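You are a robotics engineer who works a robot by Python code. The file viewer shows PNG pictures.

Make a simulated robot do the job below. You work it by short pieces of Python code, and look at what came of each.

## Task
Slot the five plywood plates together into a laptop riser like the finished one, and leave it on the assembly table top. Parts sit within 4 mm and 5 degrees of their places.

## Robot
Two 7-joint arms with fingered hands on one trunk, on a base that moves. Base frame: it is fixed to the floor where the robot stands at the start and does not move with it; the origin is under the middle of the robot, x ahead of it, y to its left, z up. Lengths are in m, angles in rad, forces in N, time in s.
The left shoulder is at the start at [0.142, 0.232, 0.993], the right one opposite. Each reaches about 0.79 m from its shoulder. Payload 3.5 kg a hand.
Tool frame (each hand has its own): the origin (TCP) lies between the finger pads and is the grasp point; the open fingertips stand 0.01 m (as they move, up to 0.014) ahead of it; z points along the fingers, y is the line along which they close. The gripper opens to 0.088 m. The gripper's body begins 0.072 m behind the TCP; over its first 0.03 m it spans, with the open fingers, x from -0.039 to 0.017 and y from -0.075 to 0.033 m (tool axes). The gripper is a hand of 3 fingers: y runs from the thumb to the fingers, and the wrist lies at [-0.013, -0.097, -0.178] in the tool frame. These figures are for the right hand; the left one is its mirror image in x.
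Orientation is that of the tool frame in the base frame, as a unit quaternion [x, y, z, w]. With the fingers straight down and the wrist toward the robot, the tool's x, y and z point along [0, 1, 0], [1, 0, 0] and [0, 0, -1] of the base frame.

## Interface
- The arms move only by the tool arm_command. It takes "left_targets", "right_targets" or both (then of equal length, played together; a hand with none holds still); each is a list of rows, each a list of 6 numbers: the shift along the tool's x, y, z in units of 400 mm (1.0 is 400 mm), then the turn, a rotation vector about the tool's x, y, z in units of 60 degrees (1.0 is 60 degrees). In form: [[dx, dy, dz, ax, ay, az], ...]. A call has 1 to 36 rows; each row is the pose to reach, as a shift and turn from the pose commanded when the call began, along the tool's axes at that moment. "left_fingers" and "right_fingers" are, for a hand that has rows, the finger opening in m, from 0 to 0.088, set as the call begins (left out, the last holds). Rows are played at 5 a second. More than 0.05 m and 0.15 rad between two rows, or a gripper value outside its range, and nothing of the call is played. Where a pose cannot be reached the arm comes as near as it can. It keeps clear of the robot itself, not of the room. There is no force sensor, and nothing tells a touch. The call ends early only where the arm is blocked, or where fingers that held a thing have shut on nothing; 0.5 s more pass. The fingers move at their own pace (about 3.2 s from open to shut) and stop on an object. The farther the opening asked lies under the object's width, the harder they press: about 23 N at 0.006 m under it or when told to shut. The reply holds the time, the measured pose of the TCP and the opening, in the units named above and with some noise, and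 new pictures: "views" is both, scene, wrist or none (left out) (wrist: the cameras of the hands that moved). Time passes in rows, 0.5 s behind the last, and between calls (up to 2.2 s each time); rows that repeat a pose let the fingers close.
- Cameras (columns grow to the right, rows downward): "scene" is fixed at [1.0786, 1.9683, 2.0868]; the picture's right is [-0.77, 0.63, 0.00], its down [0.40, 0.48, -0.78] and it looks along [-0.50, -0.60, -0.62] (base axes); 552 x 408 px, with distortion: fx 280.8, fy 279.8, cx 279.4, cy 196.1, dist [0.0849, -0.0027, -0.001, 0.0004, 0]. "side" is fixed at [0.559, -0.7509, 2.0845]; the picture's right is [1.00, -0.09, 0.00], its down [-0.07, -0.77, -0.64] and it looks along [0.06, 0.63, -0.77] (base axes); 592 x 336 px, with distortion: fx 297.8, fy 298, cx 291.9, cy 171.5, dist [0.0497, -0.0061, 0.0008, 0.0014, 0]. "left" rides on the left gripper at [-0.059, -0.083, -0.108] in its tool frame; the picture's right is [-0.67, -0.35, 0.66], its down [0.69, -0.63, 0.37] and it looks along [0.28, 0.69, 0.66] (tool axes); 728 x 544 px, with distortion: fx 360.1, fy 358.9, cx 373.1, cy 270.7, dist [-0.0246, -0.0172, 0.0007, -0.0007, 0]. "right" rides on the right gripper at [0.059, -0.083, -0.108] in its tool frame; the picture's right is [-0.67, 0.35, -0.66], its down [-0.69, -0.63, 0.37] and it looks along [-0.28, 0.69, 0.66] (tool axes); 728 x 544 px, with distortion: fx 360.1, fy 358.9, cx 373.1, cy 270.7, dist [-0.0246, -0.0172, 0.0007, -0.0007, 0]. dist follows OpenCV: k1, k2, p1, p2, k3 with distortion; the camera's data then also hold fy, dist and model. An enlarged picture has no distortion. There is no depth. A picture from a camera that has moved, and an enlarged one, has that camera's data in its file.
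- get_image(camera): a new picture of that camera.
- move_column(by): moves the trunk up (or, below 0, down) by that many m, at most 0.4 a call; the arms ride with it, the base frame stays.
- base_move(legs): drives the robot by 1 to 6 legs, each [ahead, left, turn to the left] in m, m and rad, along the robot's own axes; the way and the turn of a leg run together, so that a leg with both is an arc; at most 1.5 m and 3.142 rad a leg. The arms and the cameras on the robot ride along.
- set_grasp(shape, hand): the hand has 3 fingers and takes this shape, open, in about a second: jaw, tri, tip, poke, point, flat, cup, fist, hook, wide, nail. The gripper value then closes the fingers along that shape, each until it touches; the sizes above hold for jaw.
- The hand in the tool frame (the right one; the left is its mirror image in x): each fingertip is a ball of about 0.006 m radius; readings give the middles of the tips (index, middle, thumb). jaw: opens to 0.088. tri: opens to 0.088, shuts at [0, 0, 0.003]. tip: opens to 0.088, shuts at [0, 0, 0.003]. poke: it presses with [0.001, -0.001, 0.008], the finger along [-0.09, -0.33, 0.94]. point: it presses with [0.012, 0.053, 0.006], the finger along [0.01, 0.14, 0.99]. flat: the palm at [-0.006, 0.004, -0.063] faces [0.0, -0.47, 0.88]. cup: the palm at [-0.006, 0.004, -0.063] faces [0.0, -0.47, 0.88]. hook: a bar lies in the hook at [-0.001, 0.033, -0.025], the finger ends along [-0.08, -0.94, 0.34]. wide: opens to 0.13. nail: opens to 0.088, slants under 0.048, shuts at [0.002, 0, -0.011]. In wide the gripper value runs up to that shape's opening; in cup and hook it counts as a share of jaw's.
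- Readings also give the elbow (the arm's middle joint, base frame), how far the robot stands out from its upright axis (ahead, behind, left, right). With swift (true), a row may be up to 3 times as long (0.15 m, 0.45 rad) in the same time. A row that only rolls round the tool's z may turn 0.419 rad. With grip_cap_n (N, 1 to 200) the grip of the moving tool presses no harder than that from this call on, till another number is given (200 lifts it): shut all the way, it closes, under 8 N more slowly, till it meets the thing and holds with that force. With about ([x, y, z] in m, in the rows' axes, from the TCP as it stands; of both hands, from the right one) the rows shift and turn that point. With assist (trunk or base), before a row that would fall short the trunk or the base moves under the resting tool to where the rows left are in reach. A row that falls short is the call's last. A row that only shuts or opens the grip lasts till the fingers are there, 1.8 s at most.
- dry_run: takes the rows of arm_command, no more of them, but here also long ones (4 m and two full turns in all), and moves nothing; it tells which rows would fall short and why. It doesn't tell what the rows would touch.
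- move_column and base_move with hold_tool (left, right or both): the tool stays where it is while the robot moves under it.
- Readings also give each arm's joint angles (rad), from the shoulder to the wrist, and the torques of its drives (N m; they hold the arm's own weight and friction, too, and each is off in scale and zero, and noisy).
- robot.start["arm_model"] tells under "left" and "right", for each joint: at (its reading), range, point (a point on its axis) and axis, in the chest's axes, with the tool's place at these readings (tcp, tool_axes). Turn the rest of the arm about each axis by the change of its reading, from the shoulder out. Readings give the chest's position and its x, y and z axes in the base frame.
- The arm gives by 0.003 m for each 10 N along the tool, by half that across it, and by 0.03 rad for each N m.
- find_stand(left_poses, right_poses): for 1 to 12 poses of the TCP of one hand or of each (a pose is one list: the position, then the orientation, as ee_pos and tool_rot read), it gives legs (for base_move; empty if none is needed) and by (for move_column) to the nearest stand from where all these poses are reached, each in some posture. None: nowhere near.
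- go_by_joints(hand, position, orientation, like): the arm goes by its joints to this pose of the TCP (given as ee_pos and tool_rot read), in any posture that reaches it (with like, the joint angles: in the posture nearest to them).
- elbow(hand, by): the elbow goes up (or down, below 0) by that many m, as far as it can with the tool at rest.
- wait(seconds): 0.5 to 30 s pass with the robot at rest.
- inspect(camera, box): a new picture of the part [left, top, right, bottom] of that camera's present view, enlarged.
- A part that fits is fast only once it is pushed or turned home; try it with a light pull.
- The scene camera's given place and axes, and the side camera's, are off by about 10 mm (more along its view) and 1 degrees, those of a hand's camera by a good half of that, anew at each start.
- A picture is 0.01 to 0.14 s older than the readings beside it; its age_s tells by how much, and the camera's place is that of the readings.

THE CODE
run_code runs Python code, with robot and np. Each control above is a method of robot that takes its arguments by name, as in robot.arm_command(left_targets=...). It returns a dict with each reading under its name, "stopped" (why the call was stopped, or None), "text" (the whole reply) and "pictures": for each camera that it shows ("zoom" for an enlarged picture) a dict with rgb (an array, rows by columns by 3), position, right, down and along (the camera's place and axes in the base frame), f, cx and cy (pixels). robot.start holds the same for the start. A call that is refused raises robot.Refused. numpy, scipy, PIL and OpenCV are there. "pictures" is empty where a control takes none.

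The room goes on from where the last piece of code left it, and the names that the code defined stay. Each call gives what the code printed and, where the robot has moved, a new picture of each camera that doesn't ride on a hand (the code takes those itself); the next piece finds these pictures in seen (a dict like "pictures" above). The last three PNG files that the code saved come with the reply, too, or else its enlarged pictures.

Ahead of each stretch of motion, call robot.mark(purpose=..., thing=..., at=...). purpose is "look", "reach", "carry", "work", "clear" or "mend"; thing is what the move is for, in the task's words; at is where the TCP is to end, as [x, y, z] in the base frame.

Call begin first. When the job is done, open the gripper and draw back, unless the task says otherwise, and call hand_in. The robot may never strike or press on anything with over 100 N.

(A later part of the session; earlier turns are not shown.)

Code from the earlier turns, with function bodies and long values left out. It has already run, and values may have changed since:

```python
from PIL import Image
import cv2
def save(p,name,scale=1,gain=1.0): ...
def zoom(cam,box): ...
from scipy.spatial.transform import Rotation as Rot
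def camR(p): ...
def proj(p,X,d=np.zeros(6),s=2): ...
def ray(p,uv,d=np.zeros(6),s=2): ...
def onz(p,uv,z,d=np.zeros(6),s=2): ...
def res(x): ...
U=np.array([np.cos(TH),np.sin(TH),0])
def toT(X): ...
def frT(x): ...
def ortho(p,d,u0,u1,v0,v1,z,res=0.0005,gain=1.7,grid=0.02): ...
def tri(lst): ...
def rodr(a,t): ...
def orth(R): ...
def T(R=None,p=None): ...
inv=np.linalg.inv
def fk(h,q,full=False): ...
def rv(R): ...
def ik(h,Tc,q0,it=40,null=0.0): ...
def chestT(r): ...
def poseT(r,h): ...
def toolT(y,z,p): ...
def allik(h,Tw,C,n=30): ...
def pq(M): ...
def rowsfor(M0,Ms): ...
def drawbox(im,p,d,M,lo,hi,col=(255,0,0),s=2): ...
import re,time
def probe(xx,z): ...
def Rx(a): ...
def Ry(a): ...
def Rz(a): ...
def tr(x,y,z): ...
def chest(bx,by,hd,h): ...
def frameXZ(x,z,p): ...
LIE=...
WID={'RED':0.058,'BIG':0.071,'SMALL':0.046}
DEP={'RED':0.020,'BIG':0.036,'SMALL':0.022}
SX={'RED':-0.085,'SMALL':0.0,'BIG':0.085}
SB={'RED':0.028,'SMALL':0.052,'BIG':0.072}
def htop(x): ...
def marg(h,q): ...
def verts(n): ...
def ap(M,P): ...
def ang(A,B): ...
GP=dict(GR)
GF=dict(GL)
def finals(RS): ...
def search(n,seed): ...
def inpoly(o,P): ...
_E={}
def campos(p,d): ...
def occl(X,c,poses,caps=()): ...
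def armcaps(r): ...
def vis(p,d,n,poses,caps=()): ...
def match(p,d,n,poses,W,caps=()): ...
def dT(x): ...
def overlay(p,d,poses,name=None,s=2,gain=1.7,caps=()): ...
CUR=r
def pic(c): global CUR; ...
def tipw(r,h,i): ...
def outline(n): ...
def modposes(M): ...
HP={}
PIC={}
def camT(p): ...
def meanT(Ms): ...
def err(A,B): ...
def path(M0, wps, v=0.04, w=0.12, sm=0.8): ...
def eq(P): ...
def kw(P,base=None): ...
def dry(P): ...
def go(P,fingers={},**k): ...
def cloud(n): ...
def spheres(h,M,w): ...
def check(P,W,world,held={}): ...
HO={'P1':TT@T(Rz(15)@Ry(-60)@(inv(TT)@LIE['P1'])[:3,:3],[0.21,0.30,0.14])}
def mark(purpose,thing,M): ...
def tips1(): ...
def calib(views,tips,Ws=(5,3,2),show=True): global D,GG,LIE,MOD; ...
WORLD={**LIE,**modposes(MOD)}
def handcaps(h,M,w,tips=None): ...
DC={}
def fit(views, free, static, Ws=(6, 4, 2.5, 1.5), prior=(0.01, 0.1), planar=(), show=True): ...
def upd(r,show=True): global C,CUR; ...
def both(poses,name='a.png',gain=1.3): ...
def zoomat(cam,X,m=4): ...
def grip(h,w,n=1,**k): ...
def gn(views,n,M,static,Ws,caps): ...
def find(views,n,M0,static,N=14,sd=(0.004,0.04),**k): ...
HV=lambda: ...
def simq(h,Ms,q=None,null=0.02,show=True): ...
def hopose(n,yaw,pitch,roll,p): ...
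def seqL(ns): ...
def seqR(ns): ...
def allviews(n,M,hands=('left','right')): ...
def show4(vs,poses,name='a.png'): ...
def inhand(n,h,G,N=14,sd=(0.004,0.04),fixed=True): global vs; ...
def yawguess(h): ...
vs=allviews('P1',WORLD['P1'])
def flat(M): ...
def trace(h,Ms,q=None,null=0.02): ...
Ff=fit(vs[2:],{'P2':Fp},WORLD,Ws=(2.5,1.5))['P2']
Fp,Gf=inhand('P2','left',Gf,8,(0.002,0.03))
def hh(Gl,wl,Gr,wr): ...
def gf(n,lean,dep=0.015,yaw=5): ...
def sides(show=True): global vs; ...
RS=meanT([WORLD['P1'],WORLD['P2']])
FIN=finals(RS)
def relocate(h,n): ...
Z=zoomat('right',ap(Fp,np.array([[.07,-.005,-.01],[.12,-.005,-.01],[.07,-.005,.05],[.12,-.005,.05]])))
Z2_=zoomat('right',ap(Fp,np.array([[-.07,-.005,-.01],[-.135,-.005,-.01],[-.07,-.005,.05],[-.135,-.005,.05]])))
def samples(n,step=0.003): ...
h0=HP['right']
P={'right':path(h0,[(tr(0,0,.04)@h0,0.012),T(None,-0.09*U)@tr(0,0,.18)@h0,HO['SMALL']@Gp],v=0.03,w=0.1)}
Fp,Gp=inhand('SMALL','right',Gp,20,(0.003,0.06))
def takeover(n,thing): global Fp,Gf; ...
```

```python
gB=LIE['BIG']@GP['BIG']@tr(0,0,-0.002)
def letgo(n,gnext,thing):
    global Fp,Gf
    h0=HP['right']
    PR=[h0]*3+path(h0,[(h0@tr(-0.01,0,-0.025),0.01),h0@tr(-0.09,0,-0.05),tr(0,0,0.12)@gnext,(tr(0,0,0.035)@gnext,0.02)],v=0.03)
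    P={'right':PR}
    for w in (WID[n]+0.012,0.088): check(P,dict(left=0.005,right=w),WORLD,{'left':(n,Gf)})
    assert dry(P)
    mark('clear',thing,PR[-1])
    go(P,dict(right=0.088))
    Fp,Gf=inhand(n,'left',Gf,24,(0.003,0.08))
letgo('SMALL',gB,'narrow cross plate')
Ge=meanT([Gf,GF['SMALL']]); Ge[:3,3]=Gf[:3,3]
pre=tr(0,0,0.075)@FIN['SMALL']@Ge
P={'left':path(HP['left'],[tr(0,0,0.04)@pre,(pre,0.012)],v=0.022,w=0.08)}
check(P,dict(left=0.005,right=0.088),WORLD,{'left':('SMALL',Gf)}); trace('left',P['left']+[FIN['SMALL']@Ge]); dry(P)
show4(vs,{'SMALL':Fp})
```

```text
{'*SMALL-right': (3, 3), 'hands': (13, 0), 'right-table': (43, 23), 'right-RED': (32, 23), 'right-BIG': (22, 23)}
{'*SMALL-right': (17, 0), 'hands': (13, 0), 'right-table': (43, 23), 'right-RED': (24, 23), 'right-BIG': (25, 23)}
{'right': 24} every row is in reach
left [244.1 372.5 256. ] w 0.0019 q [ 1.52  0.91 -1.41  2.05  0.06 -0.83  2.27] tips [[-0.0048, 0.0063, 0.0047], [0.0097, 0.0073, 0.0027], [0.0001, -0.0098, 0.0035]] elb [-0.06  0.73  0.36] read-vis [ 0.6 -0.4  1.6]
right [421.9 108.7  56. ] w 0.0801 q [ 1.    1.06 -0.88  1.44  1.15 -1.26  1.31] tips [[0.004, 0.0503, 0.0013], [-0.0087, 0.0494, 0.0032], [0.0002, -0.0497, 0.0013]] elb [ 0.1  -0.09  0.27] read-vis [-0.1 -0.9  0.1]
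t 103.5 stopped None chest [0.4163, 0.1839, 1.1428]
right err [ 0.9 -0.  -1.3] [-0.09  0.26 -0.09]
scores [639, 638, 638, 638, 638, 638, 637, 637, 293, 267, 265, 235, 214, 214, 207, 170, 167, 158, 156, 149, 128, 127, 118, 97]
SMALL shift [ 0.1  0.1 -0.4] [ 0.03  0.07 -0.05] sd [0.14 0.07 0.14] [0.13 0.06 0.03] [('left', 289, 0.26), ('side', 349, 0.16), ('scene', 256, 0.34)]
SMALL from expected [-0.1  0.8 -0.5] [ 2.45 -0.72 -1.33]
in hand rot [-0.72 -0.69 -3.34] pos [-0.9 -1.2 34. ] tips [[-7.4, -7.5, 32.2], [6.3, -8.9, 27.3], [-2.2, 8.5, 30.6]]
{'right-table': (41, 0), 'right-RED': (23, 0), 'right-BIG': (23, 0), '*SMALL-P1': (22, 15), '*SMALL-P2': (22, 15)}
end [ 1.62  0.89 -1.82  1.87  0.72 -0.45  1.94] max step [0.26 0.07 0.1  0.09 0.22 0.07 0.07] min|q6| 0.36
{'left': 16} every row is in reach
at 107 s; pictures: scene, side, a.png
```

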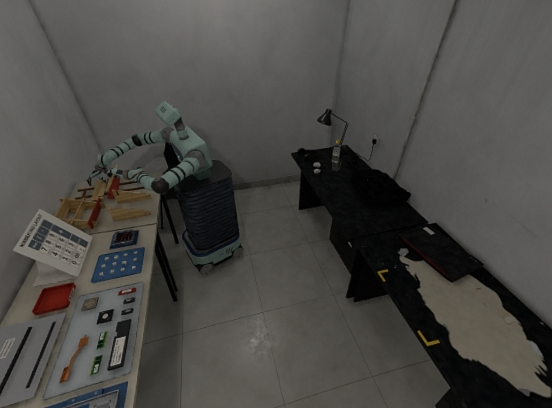

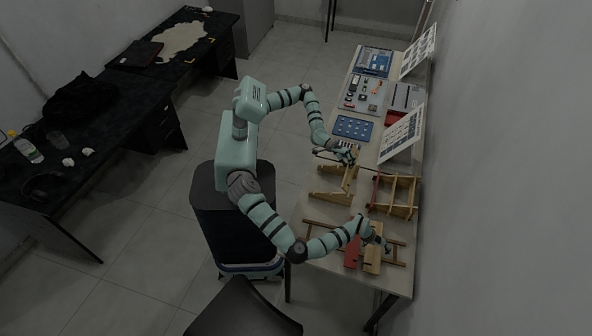

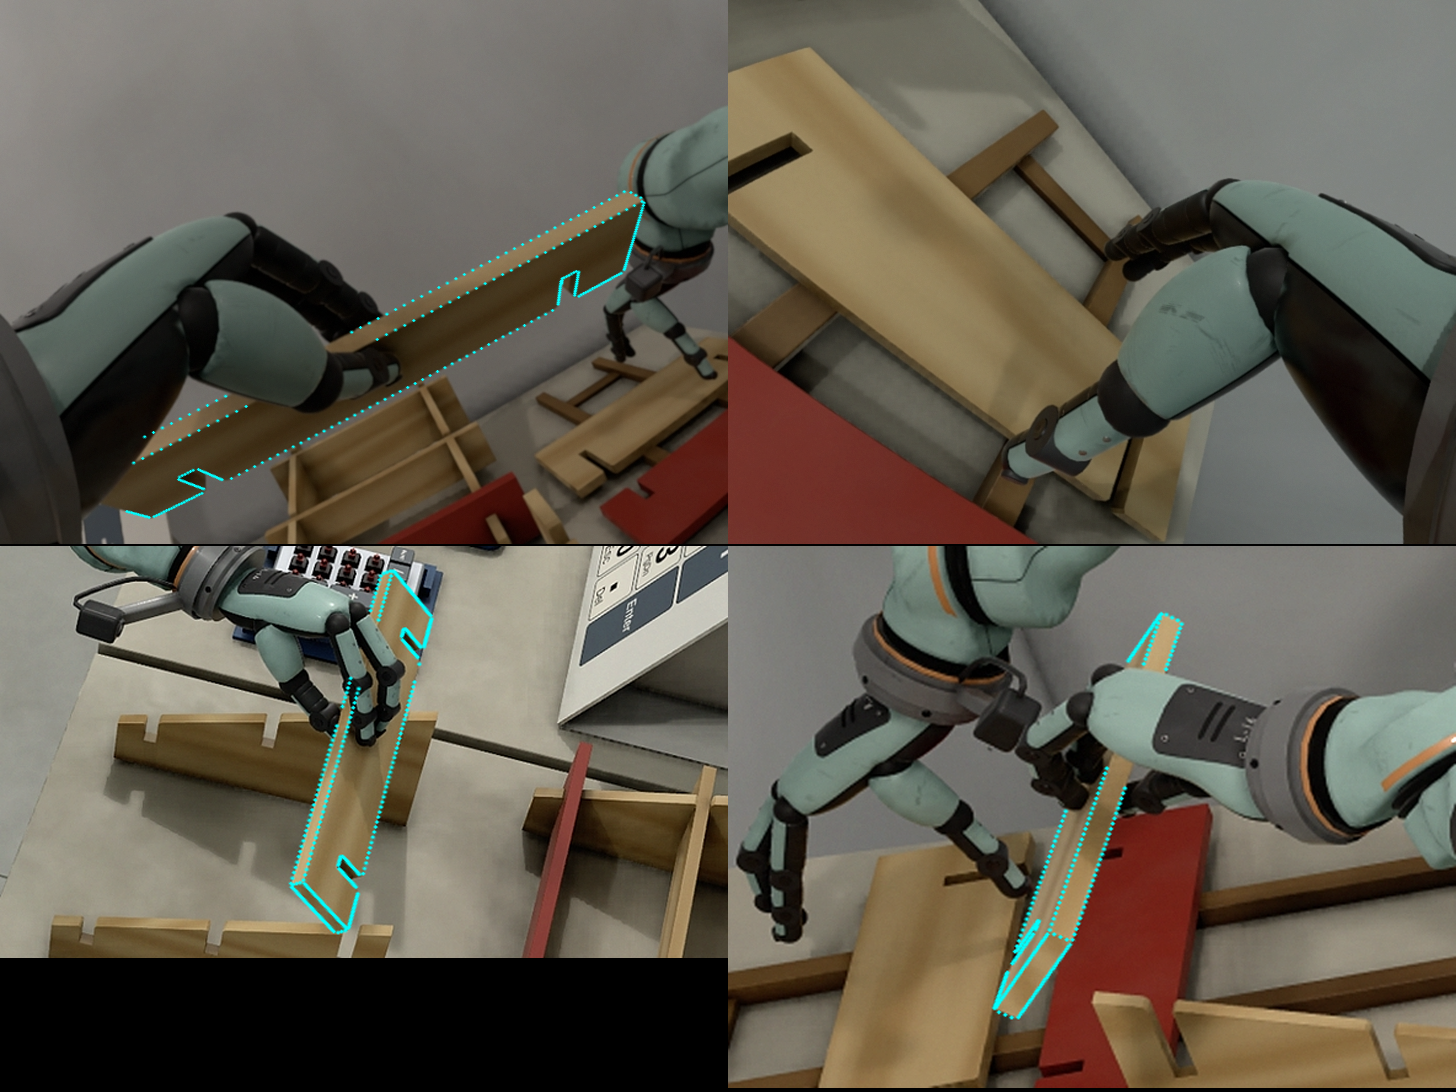

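```python
mark('carry','narrow cross plate',FIN['SMALL']@Ge)
go(P)
def joints(n,F):
    # slot mouth and slot bottom of the cross plate against each side's slot, mm: along side, across side, height of bottom edge
    for s in('P1','P2'):
        X=ap(inv(WORLD[s])@F,np.array([[-.095,0,0],[.095,0,0],[-.095,0,DEP[n]],[.095,0,DEP[n]]])); i=np.abs(X[:2,1]).argmin()
        print(' ',s,'mouth',np.round((X[i]-[SX[n],0,0])*1000,2),'root',np.round((X[i+2]-[SX[n],0,SB[n]])*1000,2))
    print('  err',*err(F,FIN[n]))
def meas(n,N=8,sd=(0.002,0.03)):
    global Fp,Gf,Ff
    Fp,Gf=inhand(n,'left',Gf,N,sd); joints(n,Fp)
    Ff=fit(vs[2:],{n:Fp},WORLD,Ws=(2.5,1.5),show=False)[n]; print('fixed only'); joints(n,Ff)
meas('SMALL',16,(0.003,0.06))
show4([vs[0]]+vs[2:],{'SMALL':Fp,'P1':WORLD['P1'],'P2':WORLD['P2']})
```

```text
left [188. 427. 143.] w 0.0017 q [ 1.92  0.96 -1.96  1.97  0.86 -0.38  1.96] tips [[-0.0048, 0.0063, 0.0047], [0.0097, 0.0073, 0.0027], [0.0001, -0.0098, 0.0035]] elb [-0.06  0.71  0.45] read-vis [ 0.4 -0.4  1.9]
right [421.6 109.1  56. ] w 0.0801 q [ 1.    1.06 -0.88  1.44  1.14 -1.26  1.32] tips [[0.004, 0.0503, 0.0013], [-0.0087, 0.0494, 0.0032], [0.0002, -0.0497, 0.0013]] elb [ 0.1  -0.09  0.27] read-vis [-0.1 -1.   0.1]
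t 110.9 stopped None chest [0.4162, 0.1839, 1.1429]
left err [-0.7 -0.   0.4] [-0.32 -0.16 -0.12]
scores [491, 491, 491, 491, 491, 490, 489, 441, 191, 189, 186, 164, 146, 129, 89, 75]
SMALL shift [-0.1  0.1 -0.2] [ 0.06  0.09 -0.02] sd [0.16 0.07 0.17] [0.13 0.08 0.03] [('left', 249, 0.23), ('side', 254, 0.28), ('scene', 221, 0.22)]
SMALL from expected [-0.3 -1.   0.4] [ 0.1  -0.97 -0.42]
in hand rot [-0.1  -0.89 -4.16] pos [ 0.2 -1.8 33.5] tips [[-6.3, -8.0, 31.6], [7.5, -9.2, 26.6], [-1.2, 8.0, 30.3]]
  P1 mouth [ -3.88  -1.1  105.4 ] root [-4.5  -1.17 75.39]
  P2 mouth [  2.7   -0.9  106.19] root [ 2.08 -0.97 76.18]
  err [-0.6 -1.  75.8] [ 0.15 -1.62 -2.17]
fixed only
  P1 mouth [ -4.09  -1.14 105.31] root [-4.6  -1.21 75.3 ]
  P2 mouth [  2.59  -0.95 106.08] root [ 2.07 -1.02 76.08]
  err [-0.8 -1.  75.7] [ 0.16 -1.35 -2.2 ]
at 112 s; pictures: scene, side, a.png
```

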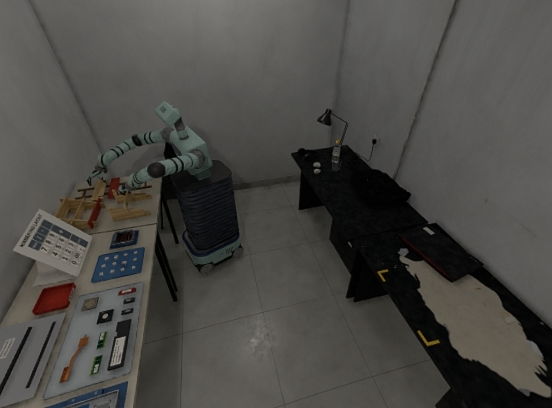

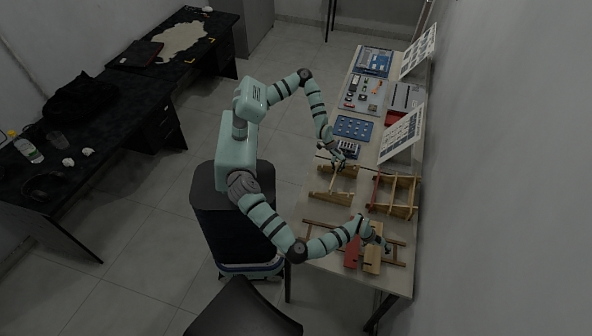

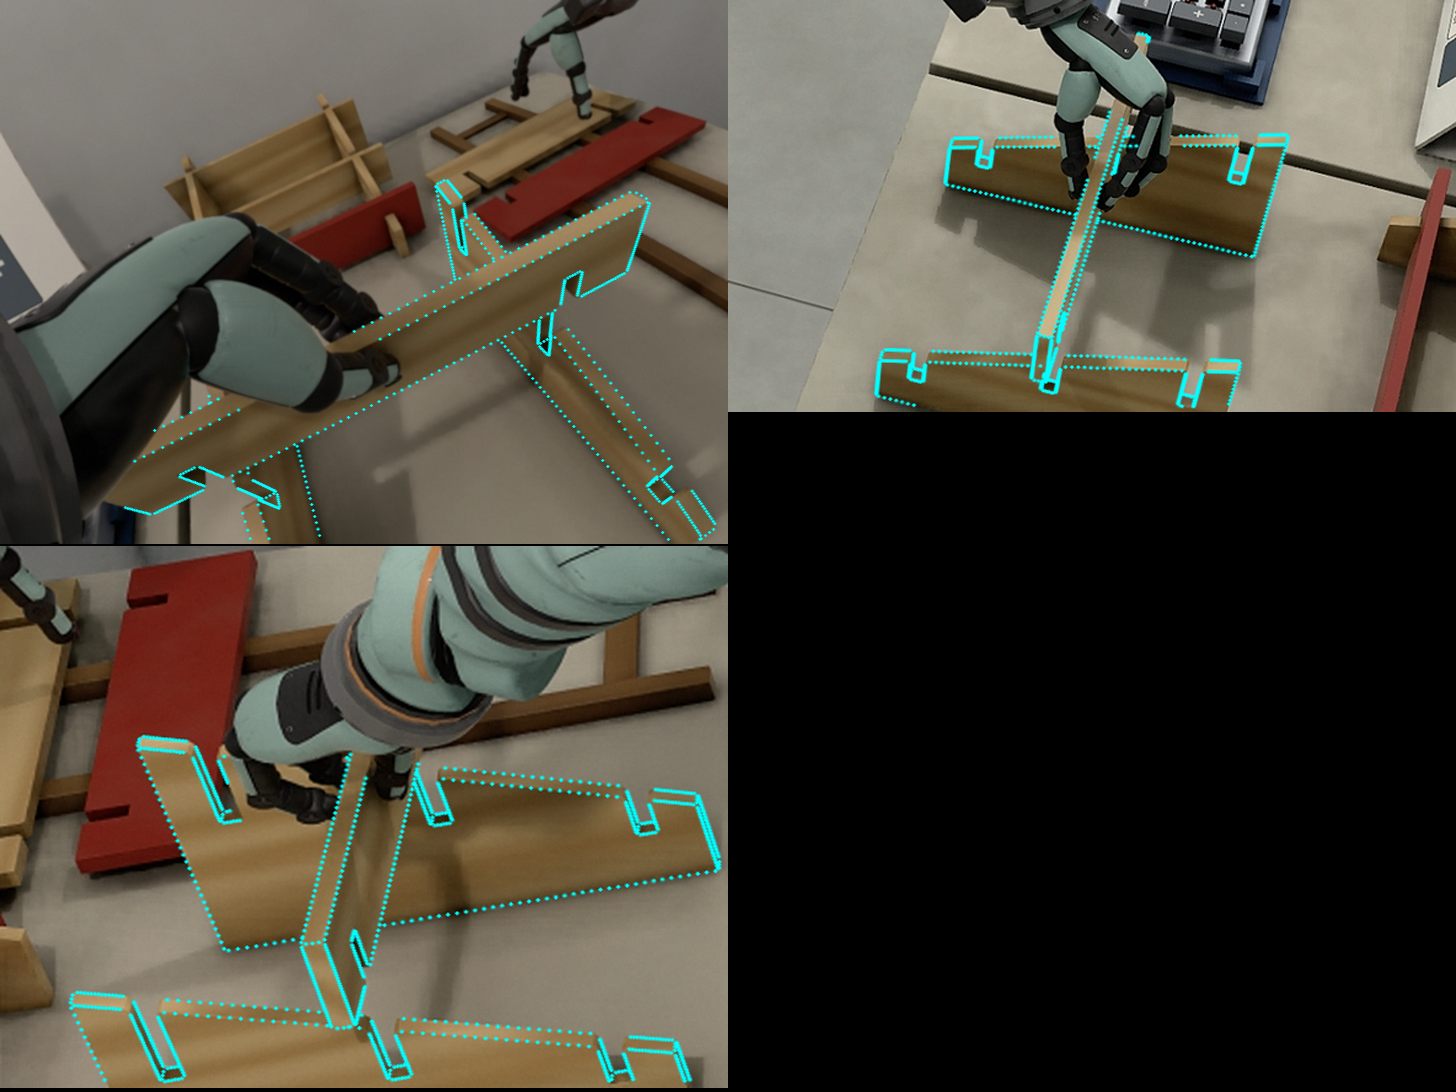

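```python
def step(n,hm,v=0.005,via=None,**k):
    z0=SB[n]-DEP[n]; wps=[(tr(0,0,h-z0)@FIN[n]@Gf,v) for h in ([via] if via else [])+[hm]]
    go({'left':path(HP['left'],wps,w=0.15)},**k); meas(n)
    show4([vs[0]]+vs[2:],{n:Fp,'P1':WORLD['P1'],'P2':WORLD['P2']})
step('SMALL',0.086)
```

```text
left [188.9 428.6 123.4] w 0.0029 q [ 1.86  0.94 -1.94  1.95  0.85 -0.42  2.  ] tips [[-0.0062, 0.0066, 0.0041], [0.0094, 0.0068, 0.0027], [-0.0003, -0.0094, 0.0026]] elb [-0.06  0.71  0.43] read-vis [ 1.1 -0.1  2.1]
right [421.6 109.   56. ] w 0.0801 q [ 1.    1.06 -0.88  1.44  1.14 -1.26  1.32] tips [[0.004, 0.0503, 0.0013], [-0.0087, 0.0494, 0.0032], [0.0002, -0.0497, 0.0013]] elb [ 0.1  -0.09  0.27] read-vis [-0.1 -0.8  0.2]
t 115.8 stopped None chest [0.4163, 0.184, 1.1429]
left err [-0.4  0.4  0.3] [ 0.14 -0.   -0.06]
scores [561, 561, 561, 560, 560, 210, 175, 111]
SMALL shift [-0.1  0.  -0.2] [-0.    0.03 -0.02] sd [0.14 0.08 0.16] [0.13 0.08 0.03] [('left', 293, 0.21), ('side', 257, 0.32), ('scene', 217, 0.24)]
SMALL from expected [-0.3 -0.4 -0.7] [-1.41  1.43 -2.03]
in hand rot [-2.21  0.68 -5.33] pos [-0.2 -1.  34.1] tips [[-7.4, -7.8, 33.4], [7.2, -7.9, 27.7], [-1.8, 8.3, 31.6]]
  P1 mouth [-3.82 -0.   87.91] root [-3.28  0.5  57.9 ]
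  P2 mouth [ 2.46  0.15 83.43] root [ 3.    0.65 53.42]
  err [-0.7  0.1 55.7] [-1.28  1.42 -2.1 ]
fixed only
  P1 mouth [-3.93  0.19 87.69] root [-3.31  0.66 57.67]
  P2 mouth [ 2.31  0.35 83.44] root [ 2.92  0.82 53.43]
  err [-0.8  0.3 55.6] [-1.19  1.62 -2.08]
at 117 s; pictures: scene, side, a.png
```

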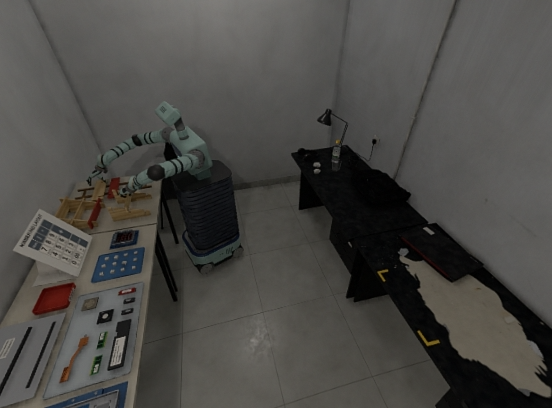

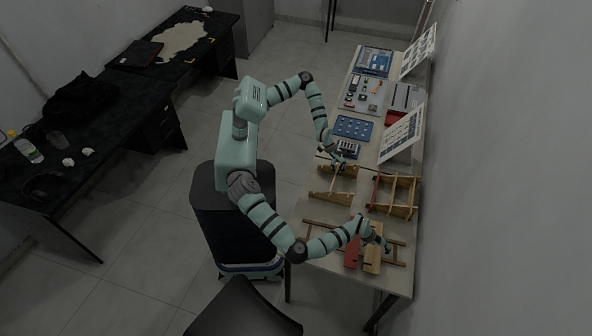

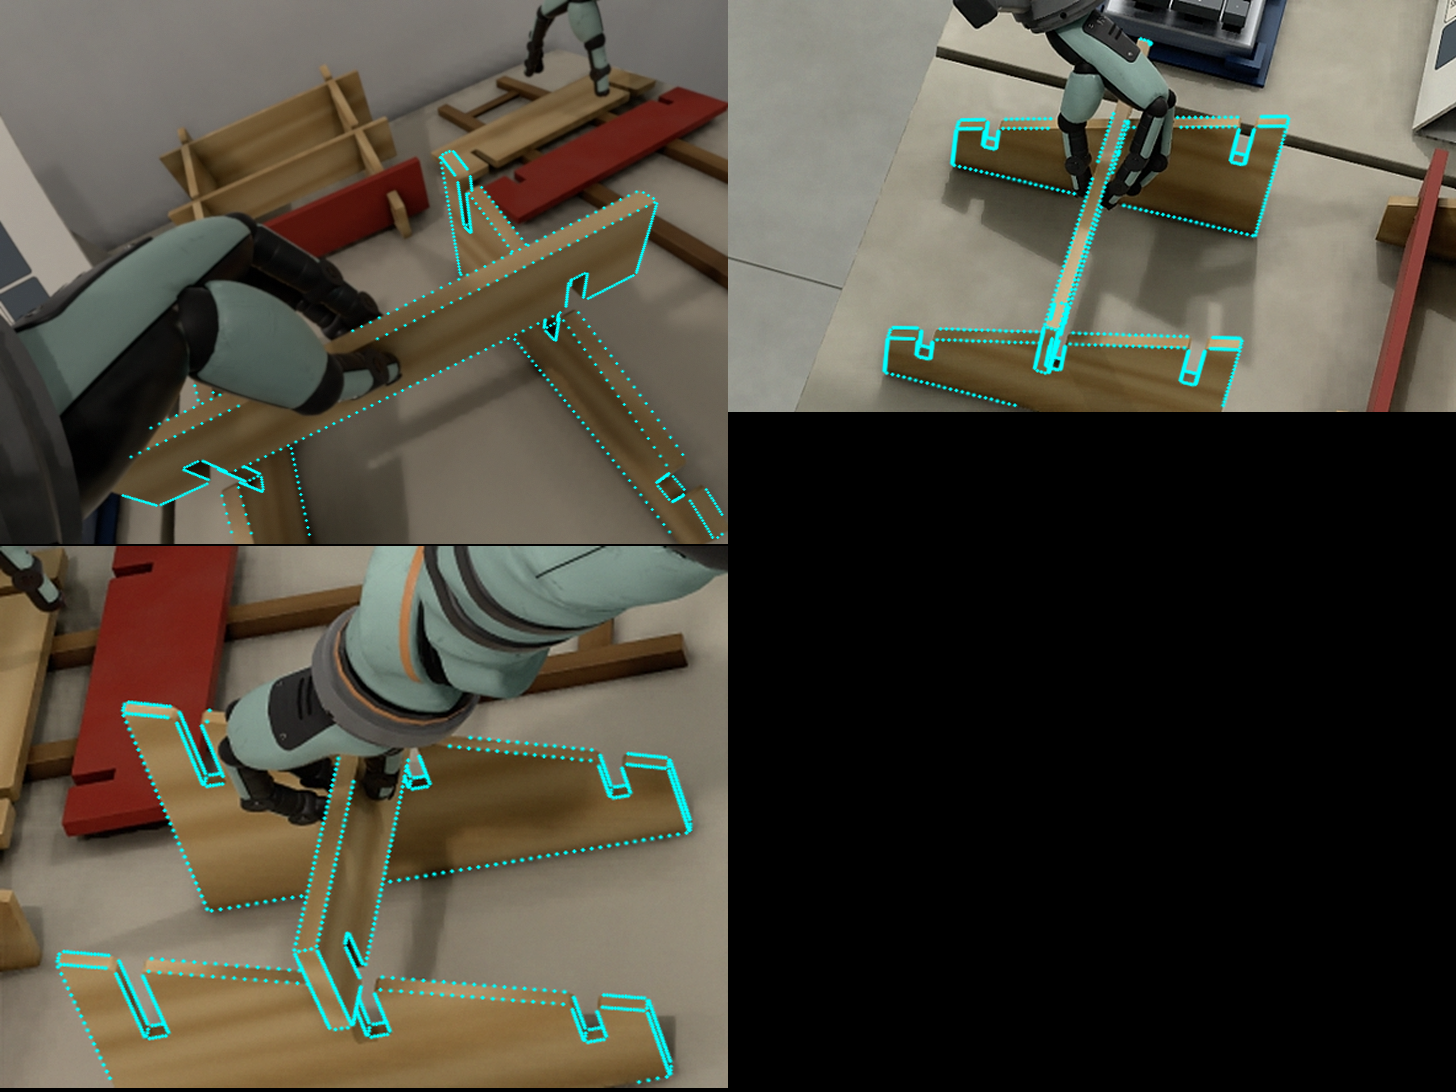

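```python
upd(CUR,False); meas('SMALL')
```

```text
scores [381, 330, 324, 164, 140, 131, 121, 116]
SMALL shift [-0.1  0.6  0.2] [0.11 0.01 0.03] sd [0.42 0.11 0.26] [0.17 0.1  0.05] [('left', 167, 0.35), ('side', 229, 0.35), ('scene', 219, 0.43)]
SMALL from expected [-1.6 -3.1  0.7] [-0.28  2.54  3.28]
in hand rot [-2.86  1.18 -1.25] pos [ 2.6 -1.2 33.6] tips [[-5.0, -7.6, 33.1], [9.6, -8.7, 27.6], [1.5, 8.1, 30.7]]
  P1 mouth [ 0.45 -3.22 89.31] root [ 1.93 -2.52 59.25]
  P2 mouth [-4.34 -3.02 83.55] root [-2.86 -2.32 53.49]
  err [-2.1 -3.  56.4] [-1.63  3.94  1.2 ]
fixed only
  P1 mouth [ 0.28  0.3  85.94] root [ 1.79  0.38 55.89]
  P2 mouth [-5.09  0.58 85.62] root [-3.58  0.65 55.56]
  err [-2.4  0.5 55.8] [-0.    3.94  1.43]
at 120 s; pictures: 323_zoom.png, 324_zoom.png
```

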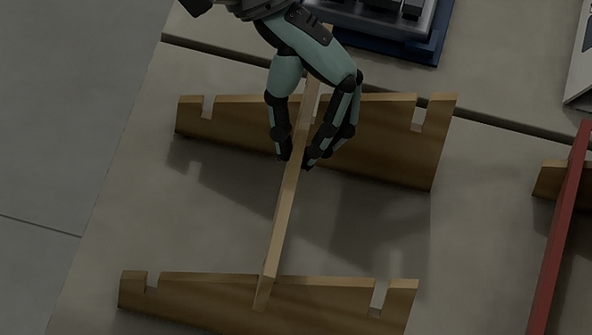

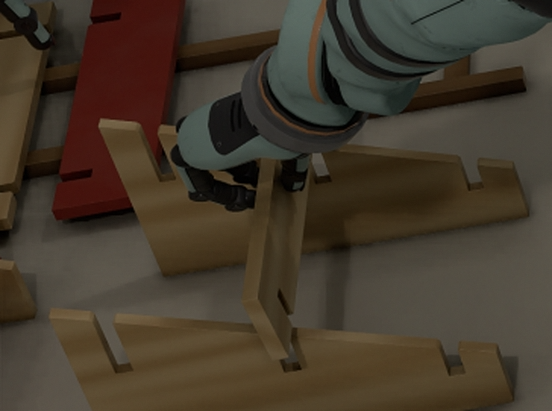

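```python
fr=[]; t0=time.time()
for i in range(10): fr.append((time.time()-t0,pic('left')))
caps=armcaps(CUR); near={k:WORLD[k] for k in('P1','P2')}
def quick(p,n,M,N=5):
    rg=np.random.default_rng(0)
    out=[gn([(p,'left')],n,M@tr(0,0,.03)@dT(rg.normal(0,1,6)*np.repeat((0.0005,0.025),3)*(i>0))@tr(0,0,-.03),{},(10,6,3.5,2),caps) for i in range(N)]
    return max(out,key=lambda a:a[1])
M=Ff
for t,p in fr:
    M,s=quick(p,'SMALL',M); print(round(t,2),round(s),*err(M,FIN['SMALL']),p['position'])
```

```text
0.0 257 [-0.6  0.8 55.3] [-0.51  1.52 -1.31] [0.8158 0.2049 1.0423]
3.23 255 [-0.6  0.7 55.3] [-0.5   1.44 -1.35] [0.8158 0.2049 1.0423]
4.47 254 [-0.5  0.7 55.3] [-0.51  1.43 -1.36] [0.8158 0.2049 1.0423]
5.71 255 [-0.5  0.7 55.3] [-0.5   1.44 -1.37] [0.8158 0.2049 1.0423]
7.06 256 [-0.5  0.7 55.3] [-0.47  1.44 -1.34] [0.8158 0.2049 1.0423]
8.34 255 [-0.5  0.7 55.3] [-0.52  1.43 -1.36] [0.8158 0.2049 1.0423]
9.56 254 [-0.6  0.7 55.3] [-0.49  1.44 -1.35] [0.8158 0.2049 1.0423]
10.8 257 [-0.6  0.7 55.3] [-0.51  1.44 -1.29] [0.8158 0.2049 1.0423]
12.12 250 [-0.6  0.7 55.3] [-0.53  1.57 -1.08] [0.8158 0.2049 1.0423]
13.35 255 [-0.6  0.7 55.3] [-0.51  1.56 -1.06] [0.8158 0.2049 1.0423]
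at 123 s; pictures: none, as the robot has not moved
```

```python
def mouths(n,F):
    o=[]
    for s in('P1','P2'):
        X=ap(inv(WORLD[s])@F,np.array([[-.095,0,0],[.095,0,0],[-.095,0,DEP[n]],[.095,0,DEP[n]]])); i=np.abs(X[:2,1]).argmin()
        o.append([X[i+2,0]-SX[n],X[i,1],X[i,2]])
    return np.array(o)   # root along side, mouth across side, mouth height
def look(n,p):
    global Fp,Gf,caps
    PIC['left']=p; DC.pop('left',None); caps=armcaps(CUR)
    fit([(p,'left')],{},{k:WORLD[k] for k in('P1','P2')},Ws=(4,2,1.5))
    Fp,s=quick(p,n,HP['left']@inv(Gf)); Gf=inv(Fp)@HP['left']; m=mouths(n,Fp)
    print('t',CUR['time_s'],'score',round(s),'w',CUR['left_grip_width'],np.round(m*1000,1).tolist(),*err(Fp,FIN[n]),'pinch',np.round(Gf[:3,3]*1000,1)); return m,s
def fstep(n,hs):
    global CUR
    z0=SB[n]-DEP[n]
    r=robot.arm_command(left_targets=rowsfor(HP['left'],[tr(0,0,h-z0)@FIN[n]@Gf for h in hs]),views='wrist'); CUR=r
    if r['stopped']: print(r['text'])
    return look(n,r['pictures']['left'])
Gf=inv(M)@HP['left']; n='SMALL'
mark('work','narrow cross plate',FIN[n]@Gf)
m,s=look(n,pic('left'))
if s>200:
    t0=time.time(); m,s=fstep(n,[0.085,0.083,0.078,0.072,0.066,0.064])
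    if s>180 and np.abs(m[:,2]-0.064).max()<0.004 and np.abs(m[:,1]).max()<0.0015:
        m,s=fstep(n,[0.063,0.061,0.057,0.053,0.050,0.047])
vs=[(PIC['left'],'left')]+allviews(n,Fp)[2:]
show4(vs,{n:Fp,'P1':WORLD['P1'],'P2':WORLD['P2']})
```

```text
t 115.8 score 254 w 0.0029 [[-1.5, 0.5, 86.3], [1.4, 0.8, 84.3]] [-0.6  0.7 55.3] [-0.51  1.55 -1.06] pinch [-0.4 -1.2 34.5]
t 125.5 score 234 w 0.0011 [[0.7, -1.0, 64.2], [0.3, -0.6, 64.4]] [ 0.1 -0.8 34.3] [ 0.11  0.83 -0.05] pinch [ 0.2 -1.1 34.4]
t 127.4 score 177 w 0.001 [[1.4, -0.7, 43.0], [-0.4, -0.7, 53.7]] [-0.1 -0.7 18.4] [3.28 1.31 0.4 ] pinch [ 2.2  0.  34.6]
at 128 s; pictures: scene, side, a.png
```

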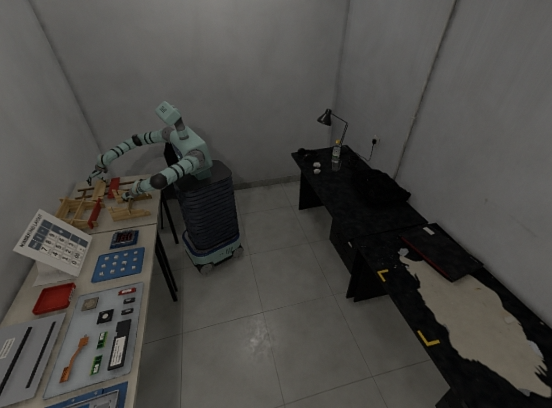

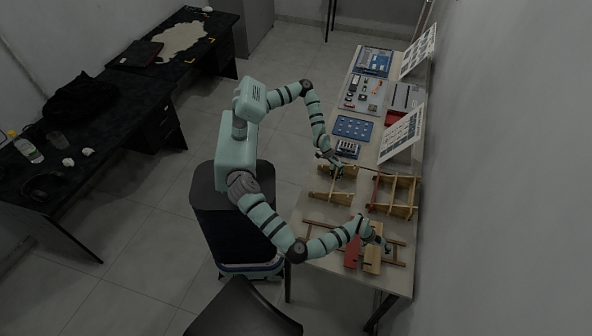

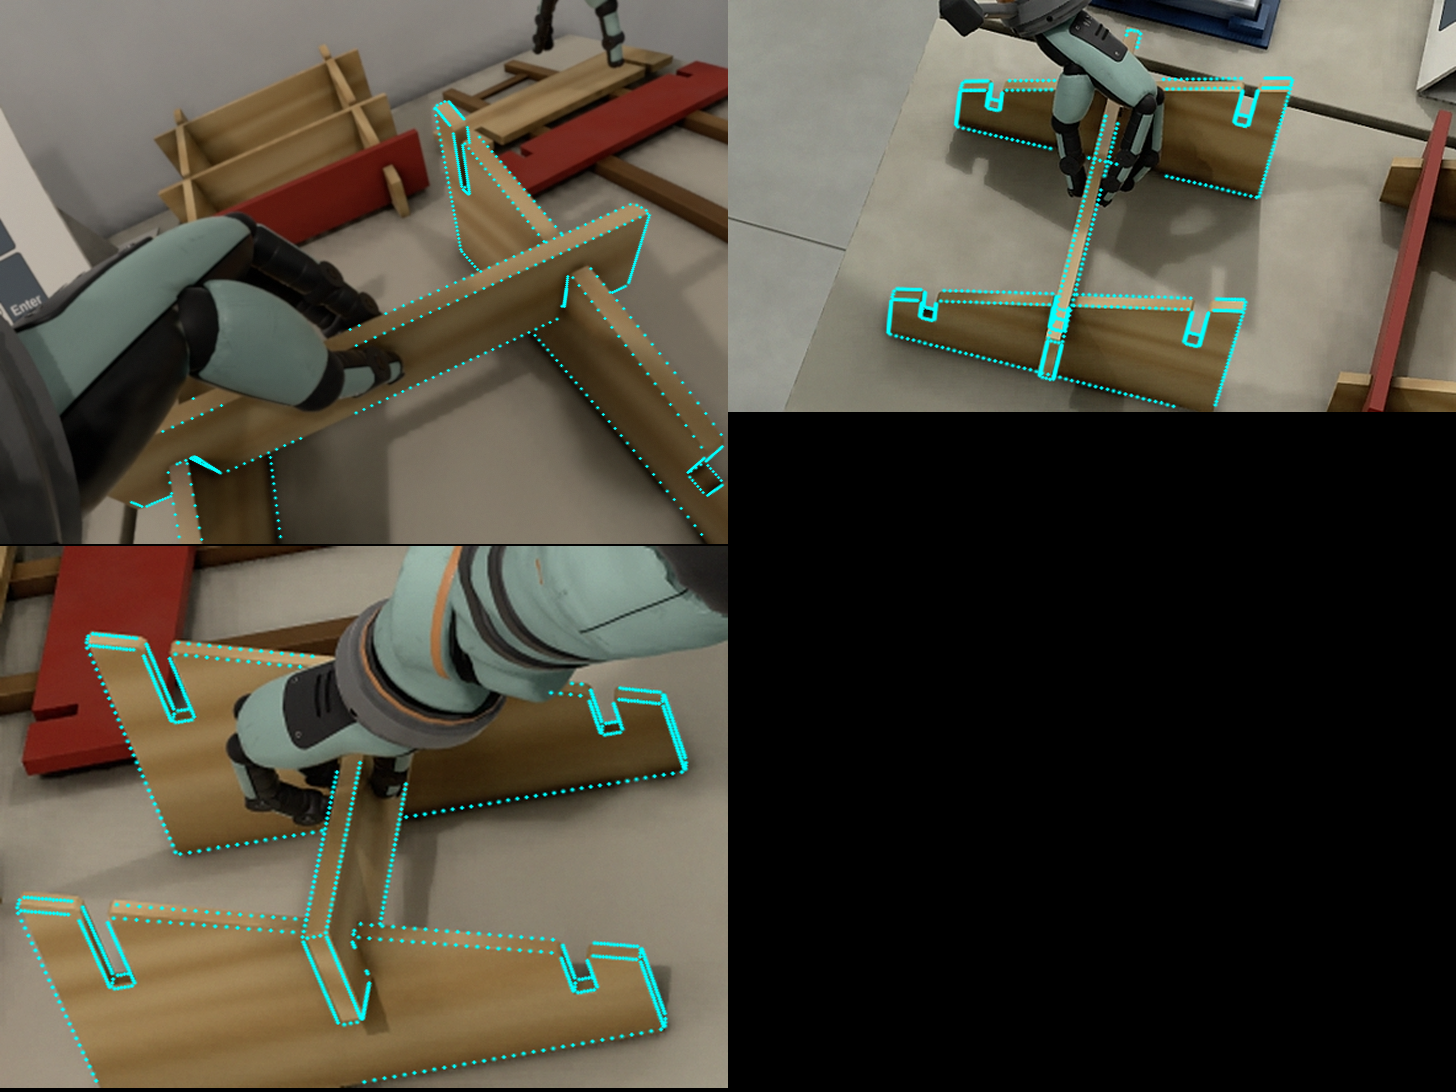

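```python
def full(ns,init,Ws=(5,3,2,1.5)):
    global vs
    upd(CUR,False)
    X=np.vstack([ap(init[k],verts(k)) for k in ns]); vs=[(PIC['left'],'left')]+[(zoomat(c,X),c) for c in('side','scene')]
    S=fit(vs,{k:init[k] for k in ns},{k:v for k,v in WORLD.items() if k not in ns},Ws=Ws,prior=(0.003,0.03),show=False)
    for k in ns: print(k,'vs plan',*err(S[k],FIN[k]))
    for k in ns:
        if k in SX:
            for s in('P1','P2'):
                X=ap(inv(S[s])@S[k],np.array([[-.095,0,0],[.095,0,0],[-.095,0,DEP[k]],[.095,0,DEP[k]]])); i=np.abs(X[:2,1]).argmin()
                print(' ',k,s,'mouth',np.round((X[i]-[SX[k],0,0])*1000,2),'root',np.round((X[i+2]-[SX[k],0,SB[k]])*1000,2))
    return S
S=full(['P1','P2','SMALL'],{**WORLD,'SMALL':Fp})
def jz(n,cam,s,z=None):
    c=np.array([SX[n],0,SB[n]+0.005]); return zoomat(cam,ap(WORLD[s],c+np.array([[a,b,d] for a in(-.01,.01) for b in(-.02,.02) for d in(-.03,.03)])))
ims=[cv2.resize(np.clip(jz('SMALL',c,s)['rgb']*1.9,0,255).astype(np.uint8),(728,543)) for c in('left','scene') for s in('P2','P1')]
Image.fromarray(np.vstack([np.hstack(ims[:2]),np.hstack(ims[2:])])).save('a.png')
```

```text
P1 vs plan [-0.7  0.3  0.2] [ 0.82 -0.01  0.25]
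P2 vs plan [0.3 1.  0.3] [ 1.7  -0.07 -0.65]
SMALL vs plan [-1.5  0.  20.4] [3.34 1.   0.37]
  SMALL P1 mouth [-0.31  0.49 44.71] root [ 0.11 -0.47 14.69]
  SMALL P2 mouth [-2.33  0.38 55.66] root [-1.88 -0.23 25.65]
at 134 s; pictures: a.png
```

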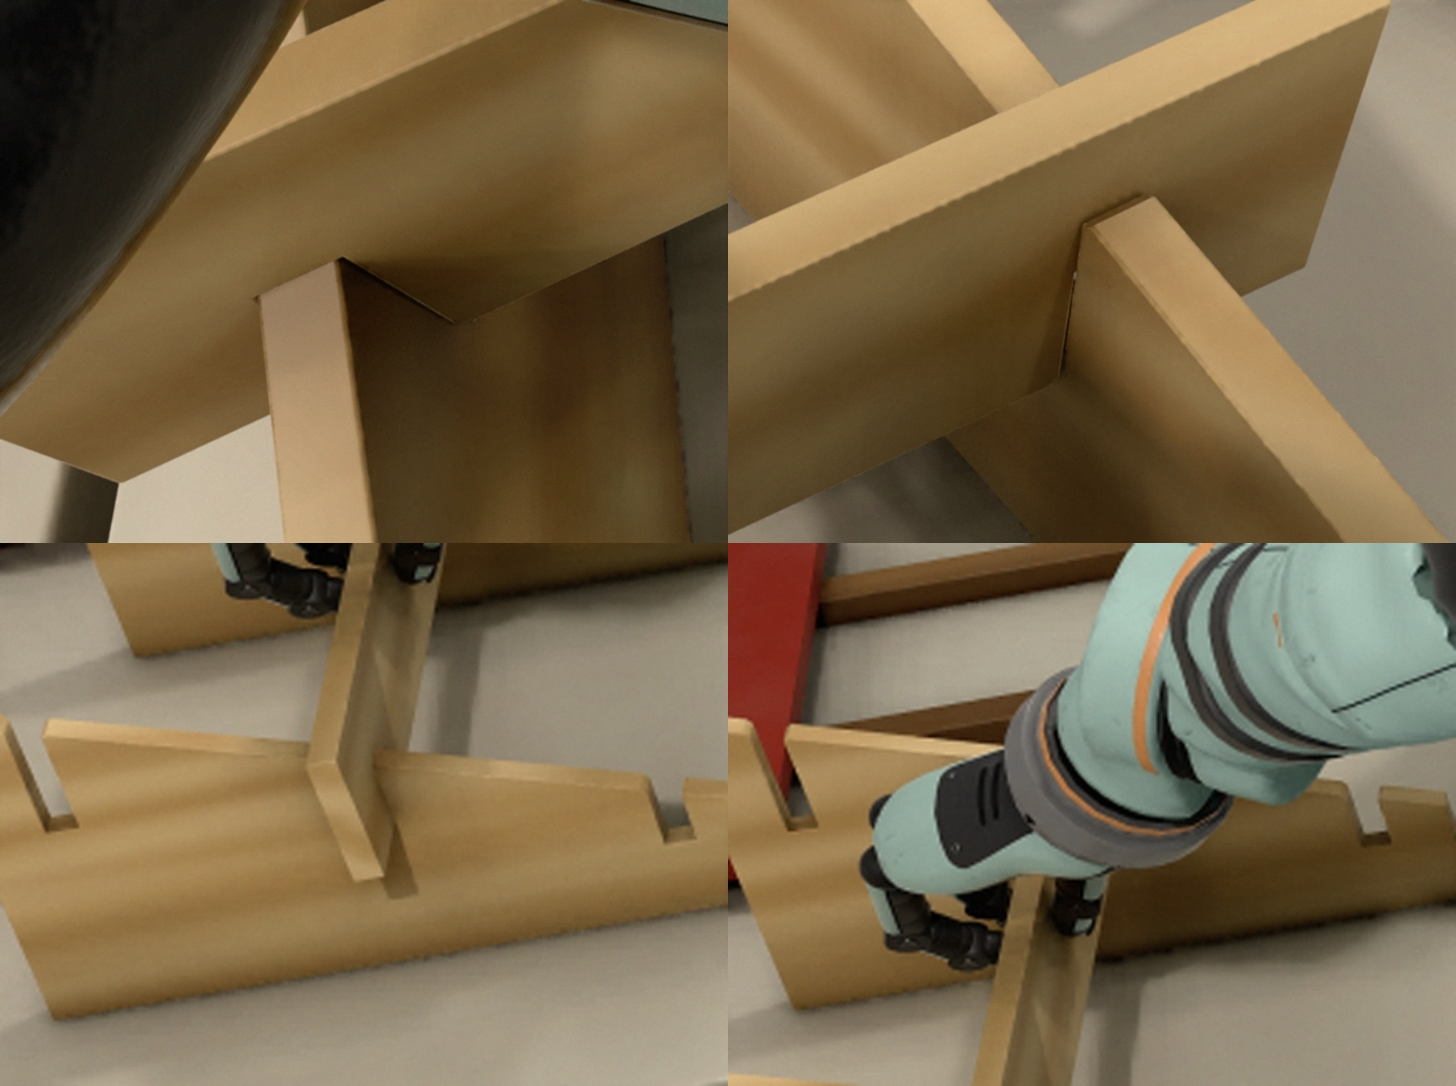

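```python
WORLD['P1']=S['P1']; WORLD['P2']=S['P2']; Gf=inv(S['SMALL'])@HP['left']
def nudge(n,dl,rot=(0,0,0),k=3):
    global CUR
    H=HP['left']; Rr=RS[:3,:3]; Ms=[]
    for f in np.arange(1,k+1)/k:
        Ms.append(T(Rot.from_rotvec(Rr@np.radians(rot)*f).as_matrix()@H[:3,:3],H[:3,3]+Rr@np.array(dl)*f))
    r=robot.arm_command(left_targets=rowsfor(H,Ms),views='wrist'); CUR=r
    if r['stopped']: print(r['text'])
    return look(n,r['pictures']['left'])
m,s=nudge('SMALL',[0.0016,0.0004,0.001],(0,0,-1.2))
S=full(['P1','P2','SMALL'],{**WORLD,'SMALL':Fp})
show4(vs,S)
```

```text
t 136.7 score 181 w 0.0006 [[2.4, 3.6, 42.8], [4.3, 3.6, 49.3]] [ 3.4  3.1 16.4] [ 1.97 -0.5  -0.89] pinch [-0.4 -1.1 34.3]
P1 vs plan [0.  1.  0.1] [0.11 0.05 0.19]
P2 vs plan [ 2.7  1.5 -0.2] [-0.02  0.05 -0.58]
SMALL vs plan [ 1.9  1.2 17.4] [ 2.26 -0.97 -0.77]
  SMALL P1 mouth [ 0.56  0.39 43.53] root [ 0.19 -0.44 13.51]
  SMALL P2 mouth [ 0.37 -0.47 51.44] root [ 0.01 -1.36 21.42]
at 139 s; pictures: scene, side, a.png
```

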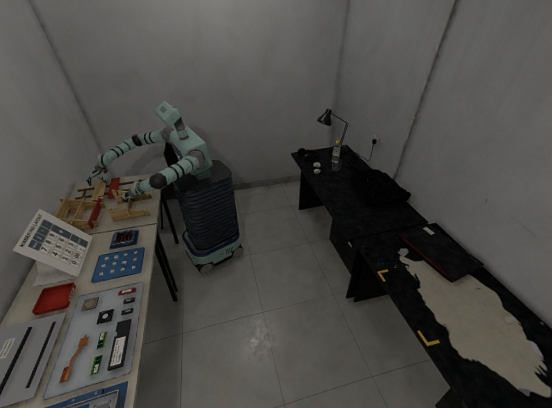

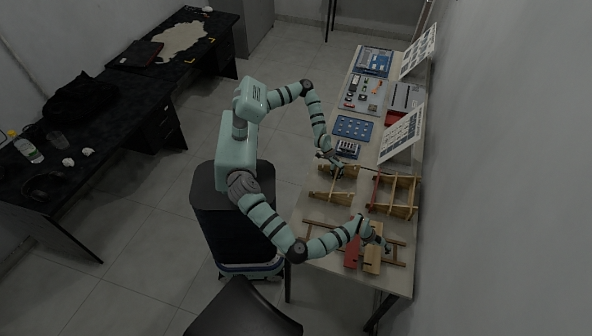

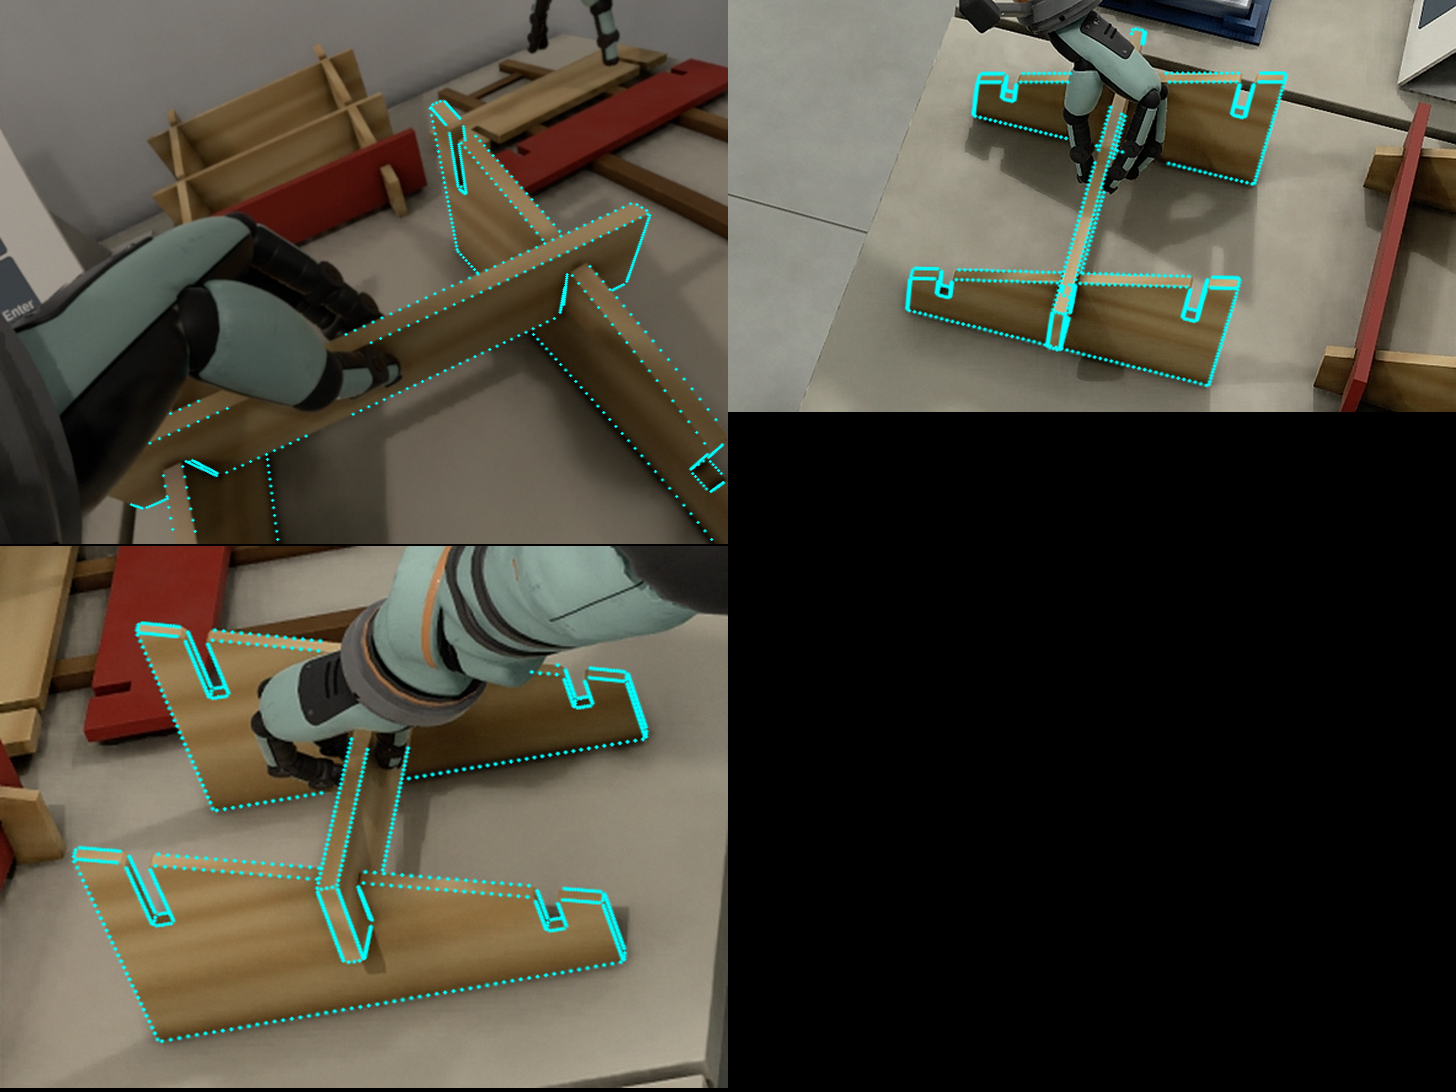

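```python
WORLD['P1']=S['P1']; WORLD['P2']=S['P2']; Gf=inv(S['SMALL'])@HP['left']
RS=meanT([flat(WORLD['P1']),flat(WORLD['P2'])]); FIN=finals(RS)
m,s=nudge('SMALL',[0.0002,0.0016,-0.007],(-4,0,0.5),4)
print(CUR['left_fingertips'])
if m[:,2].max()<0.047:
    m,s=nudge('SMALL',[0,0,0.0285-m[:,2].mean()],(1.5,0,0),4)
S=full(['P1','P2','SMALL'],{**WORLD,'SMALL':Fp})
show4(vs,S)
```

```text
t 141.8 score 170 w 0.0016 [[1.4, -2.4, 41.0], [1.1, -3.1, 39.8]] [ 1.2 -2.8 10.3] [-0.45 -0.04 -0.51] pinch [ 3.3 -0.1 35.2]
[[-0.0059, 0.0058, 0.0038], [0.0094, 0.0068, 0.0027], [-0.0002, -0.0097, 0.0027]]
t 143.4 score 168 w 0.0016 [[-0.8, 0.8, 28.3], [0.3, 0.1, 29.4]] [-0.1  0.4 -1.3] [ 0.21 -0.42 -0.94] pinch [ 0.7 -1.  33.8]
P1 vs plan [-2.  -0.2  0.1] [-0.63  0.04  0.01]
P2 vs plan [ 1.6 -0.2 -0.1] [-0.7   0.   -0.55]
SMALL vs plan [-0.1  0.4 -0.3] [ 0.   -0.29 -1.02]
  SMALL P1 mouth [ 0.11  0.35 29.63] root [-0.01  0.11 -0.37]
  SMALL P2 mouth [-0.04  0.16 29.86] root [-0.14 -0.12 -0.14]
at 145 s; pictures: scene, side, a.png
```

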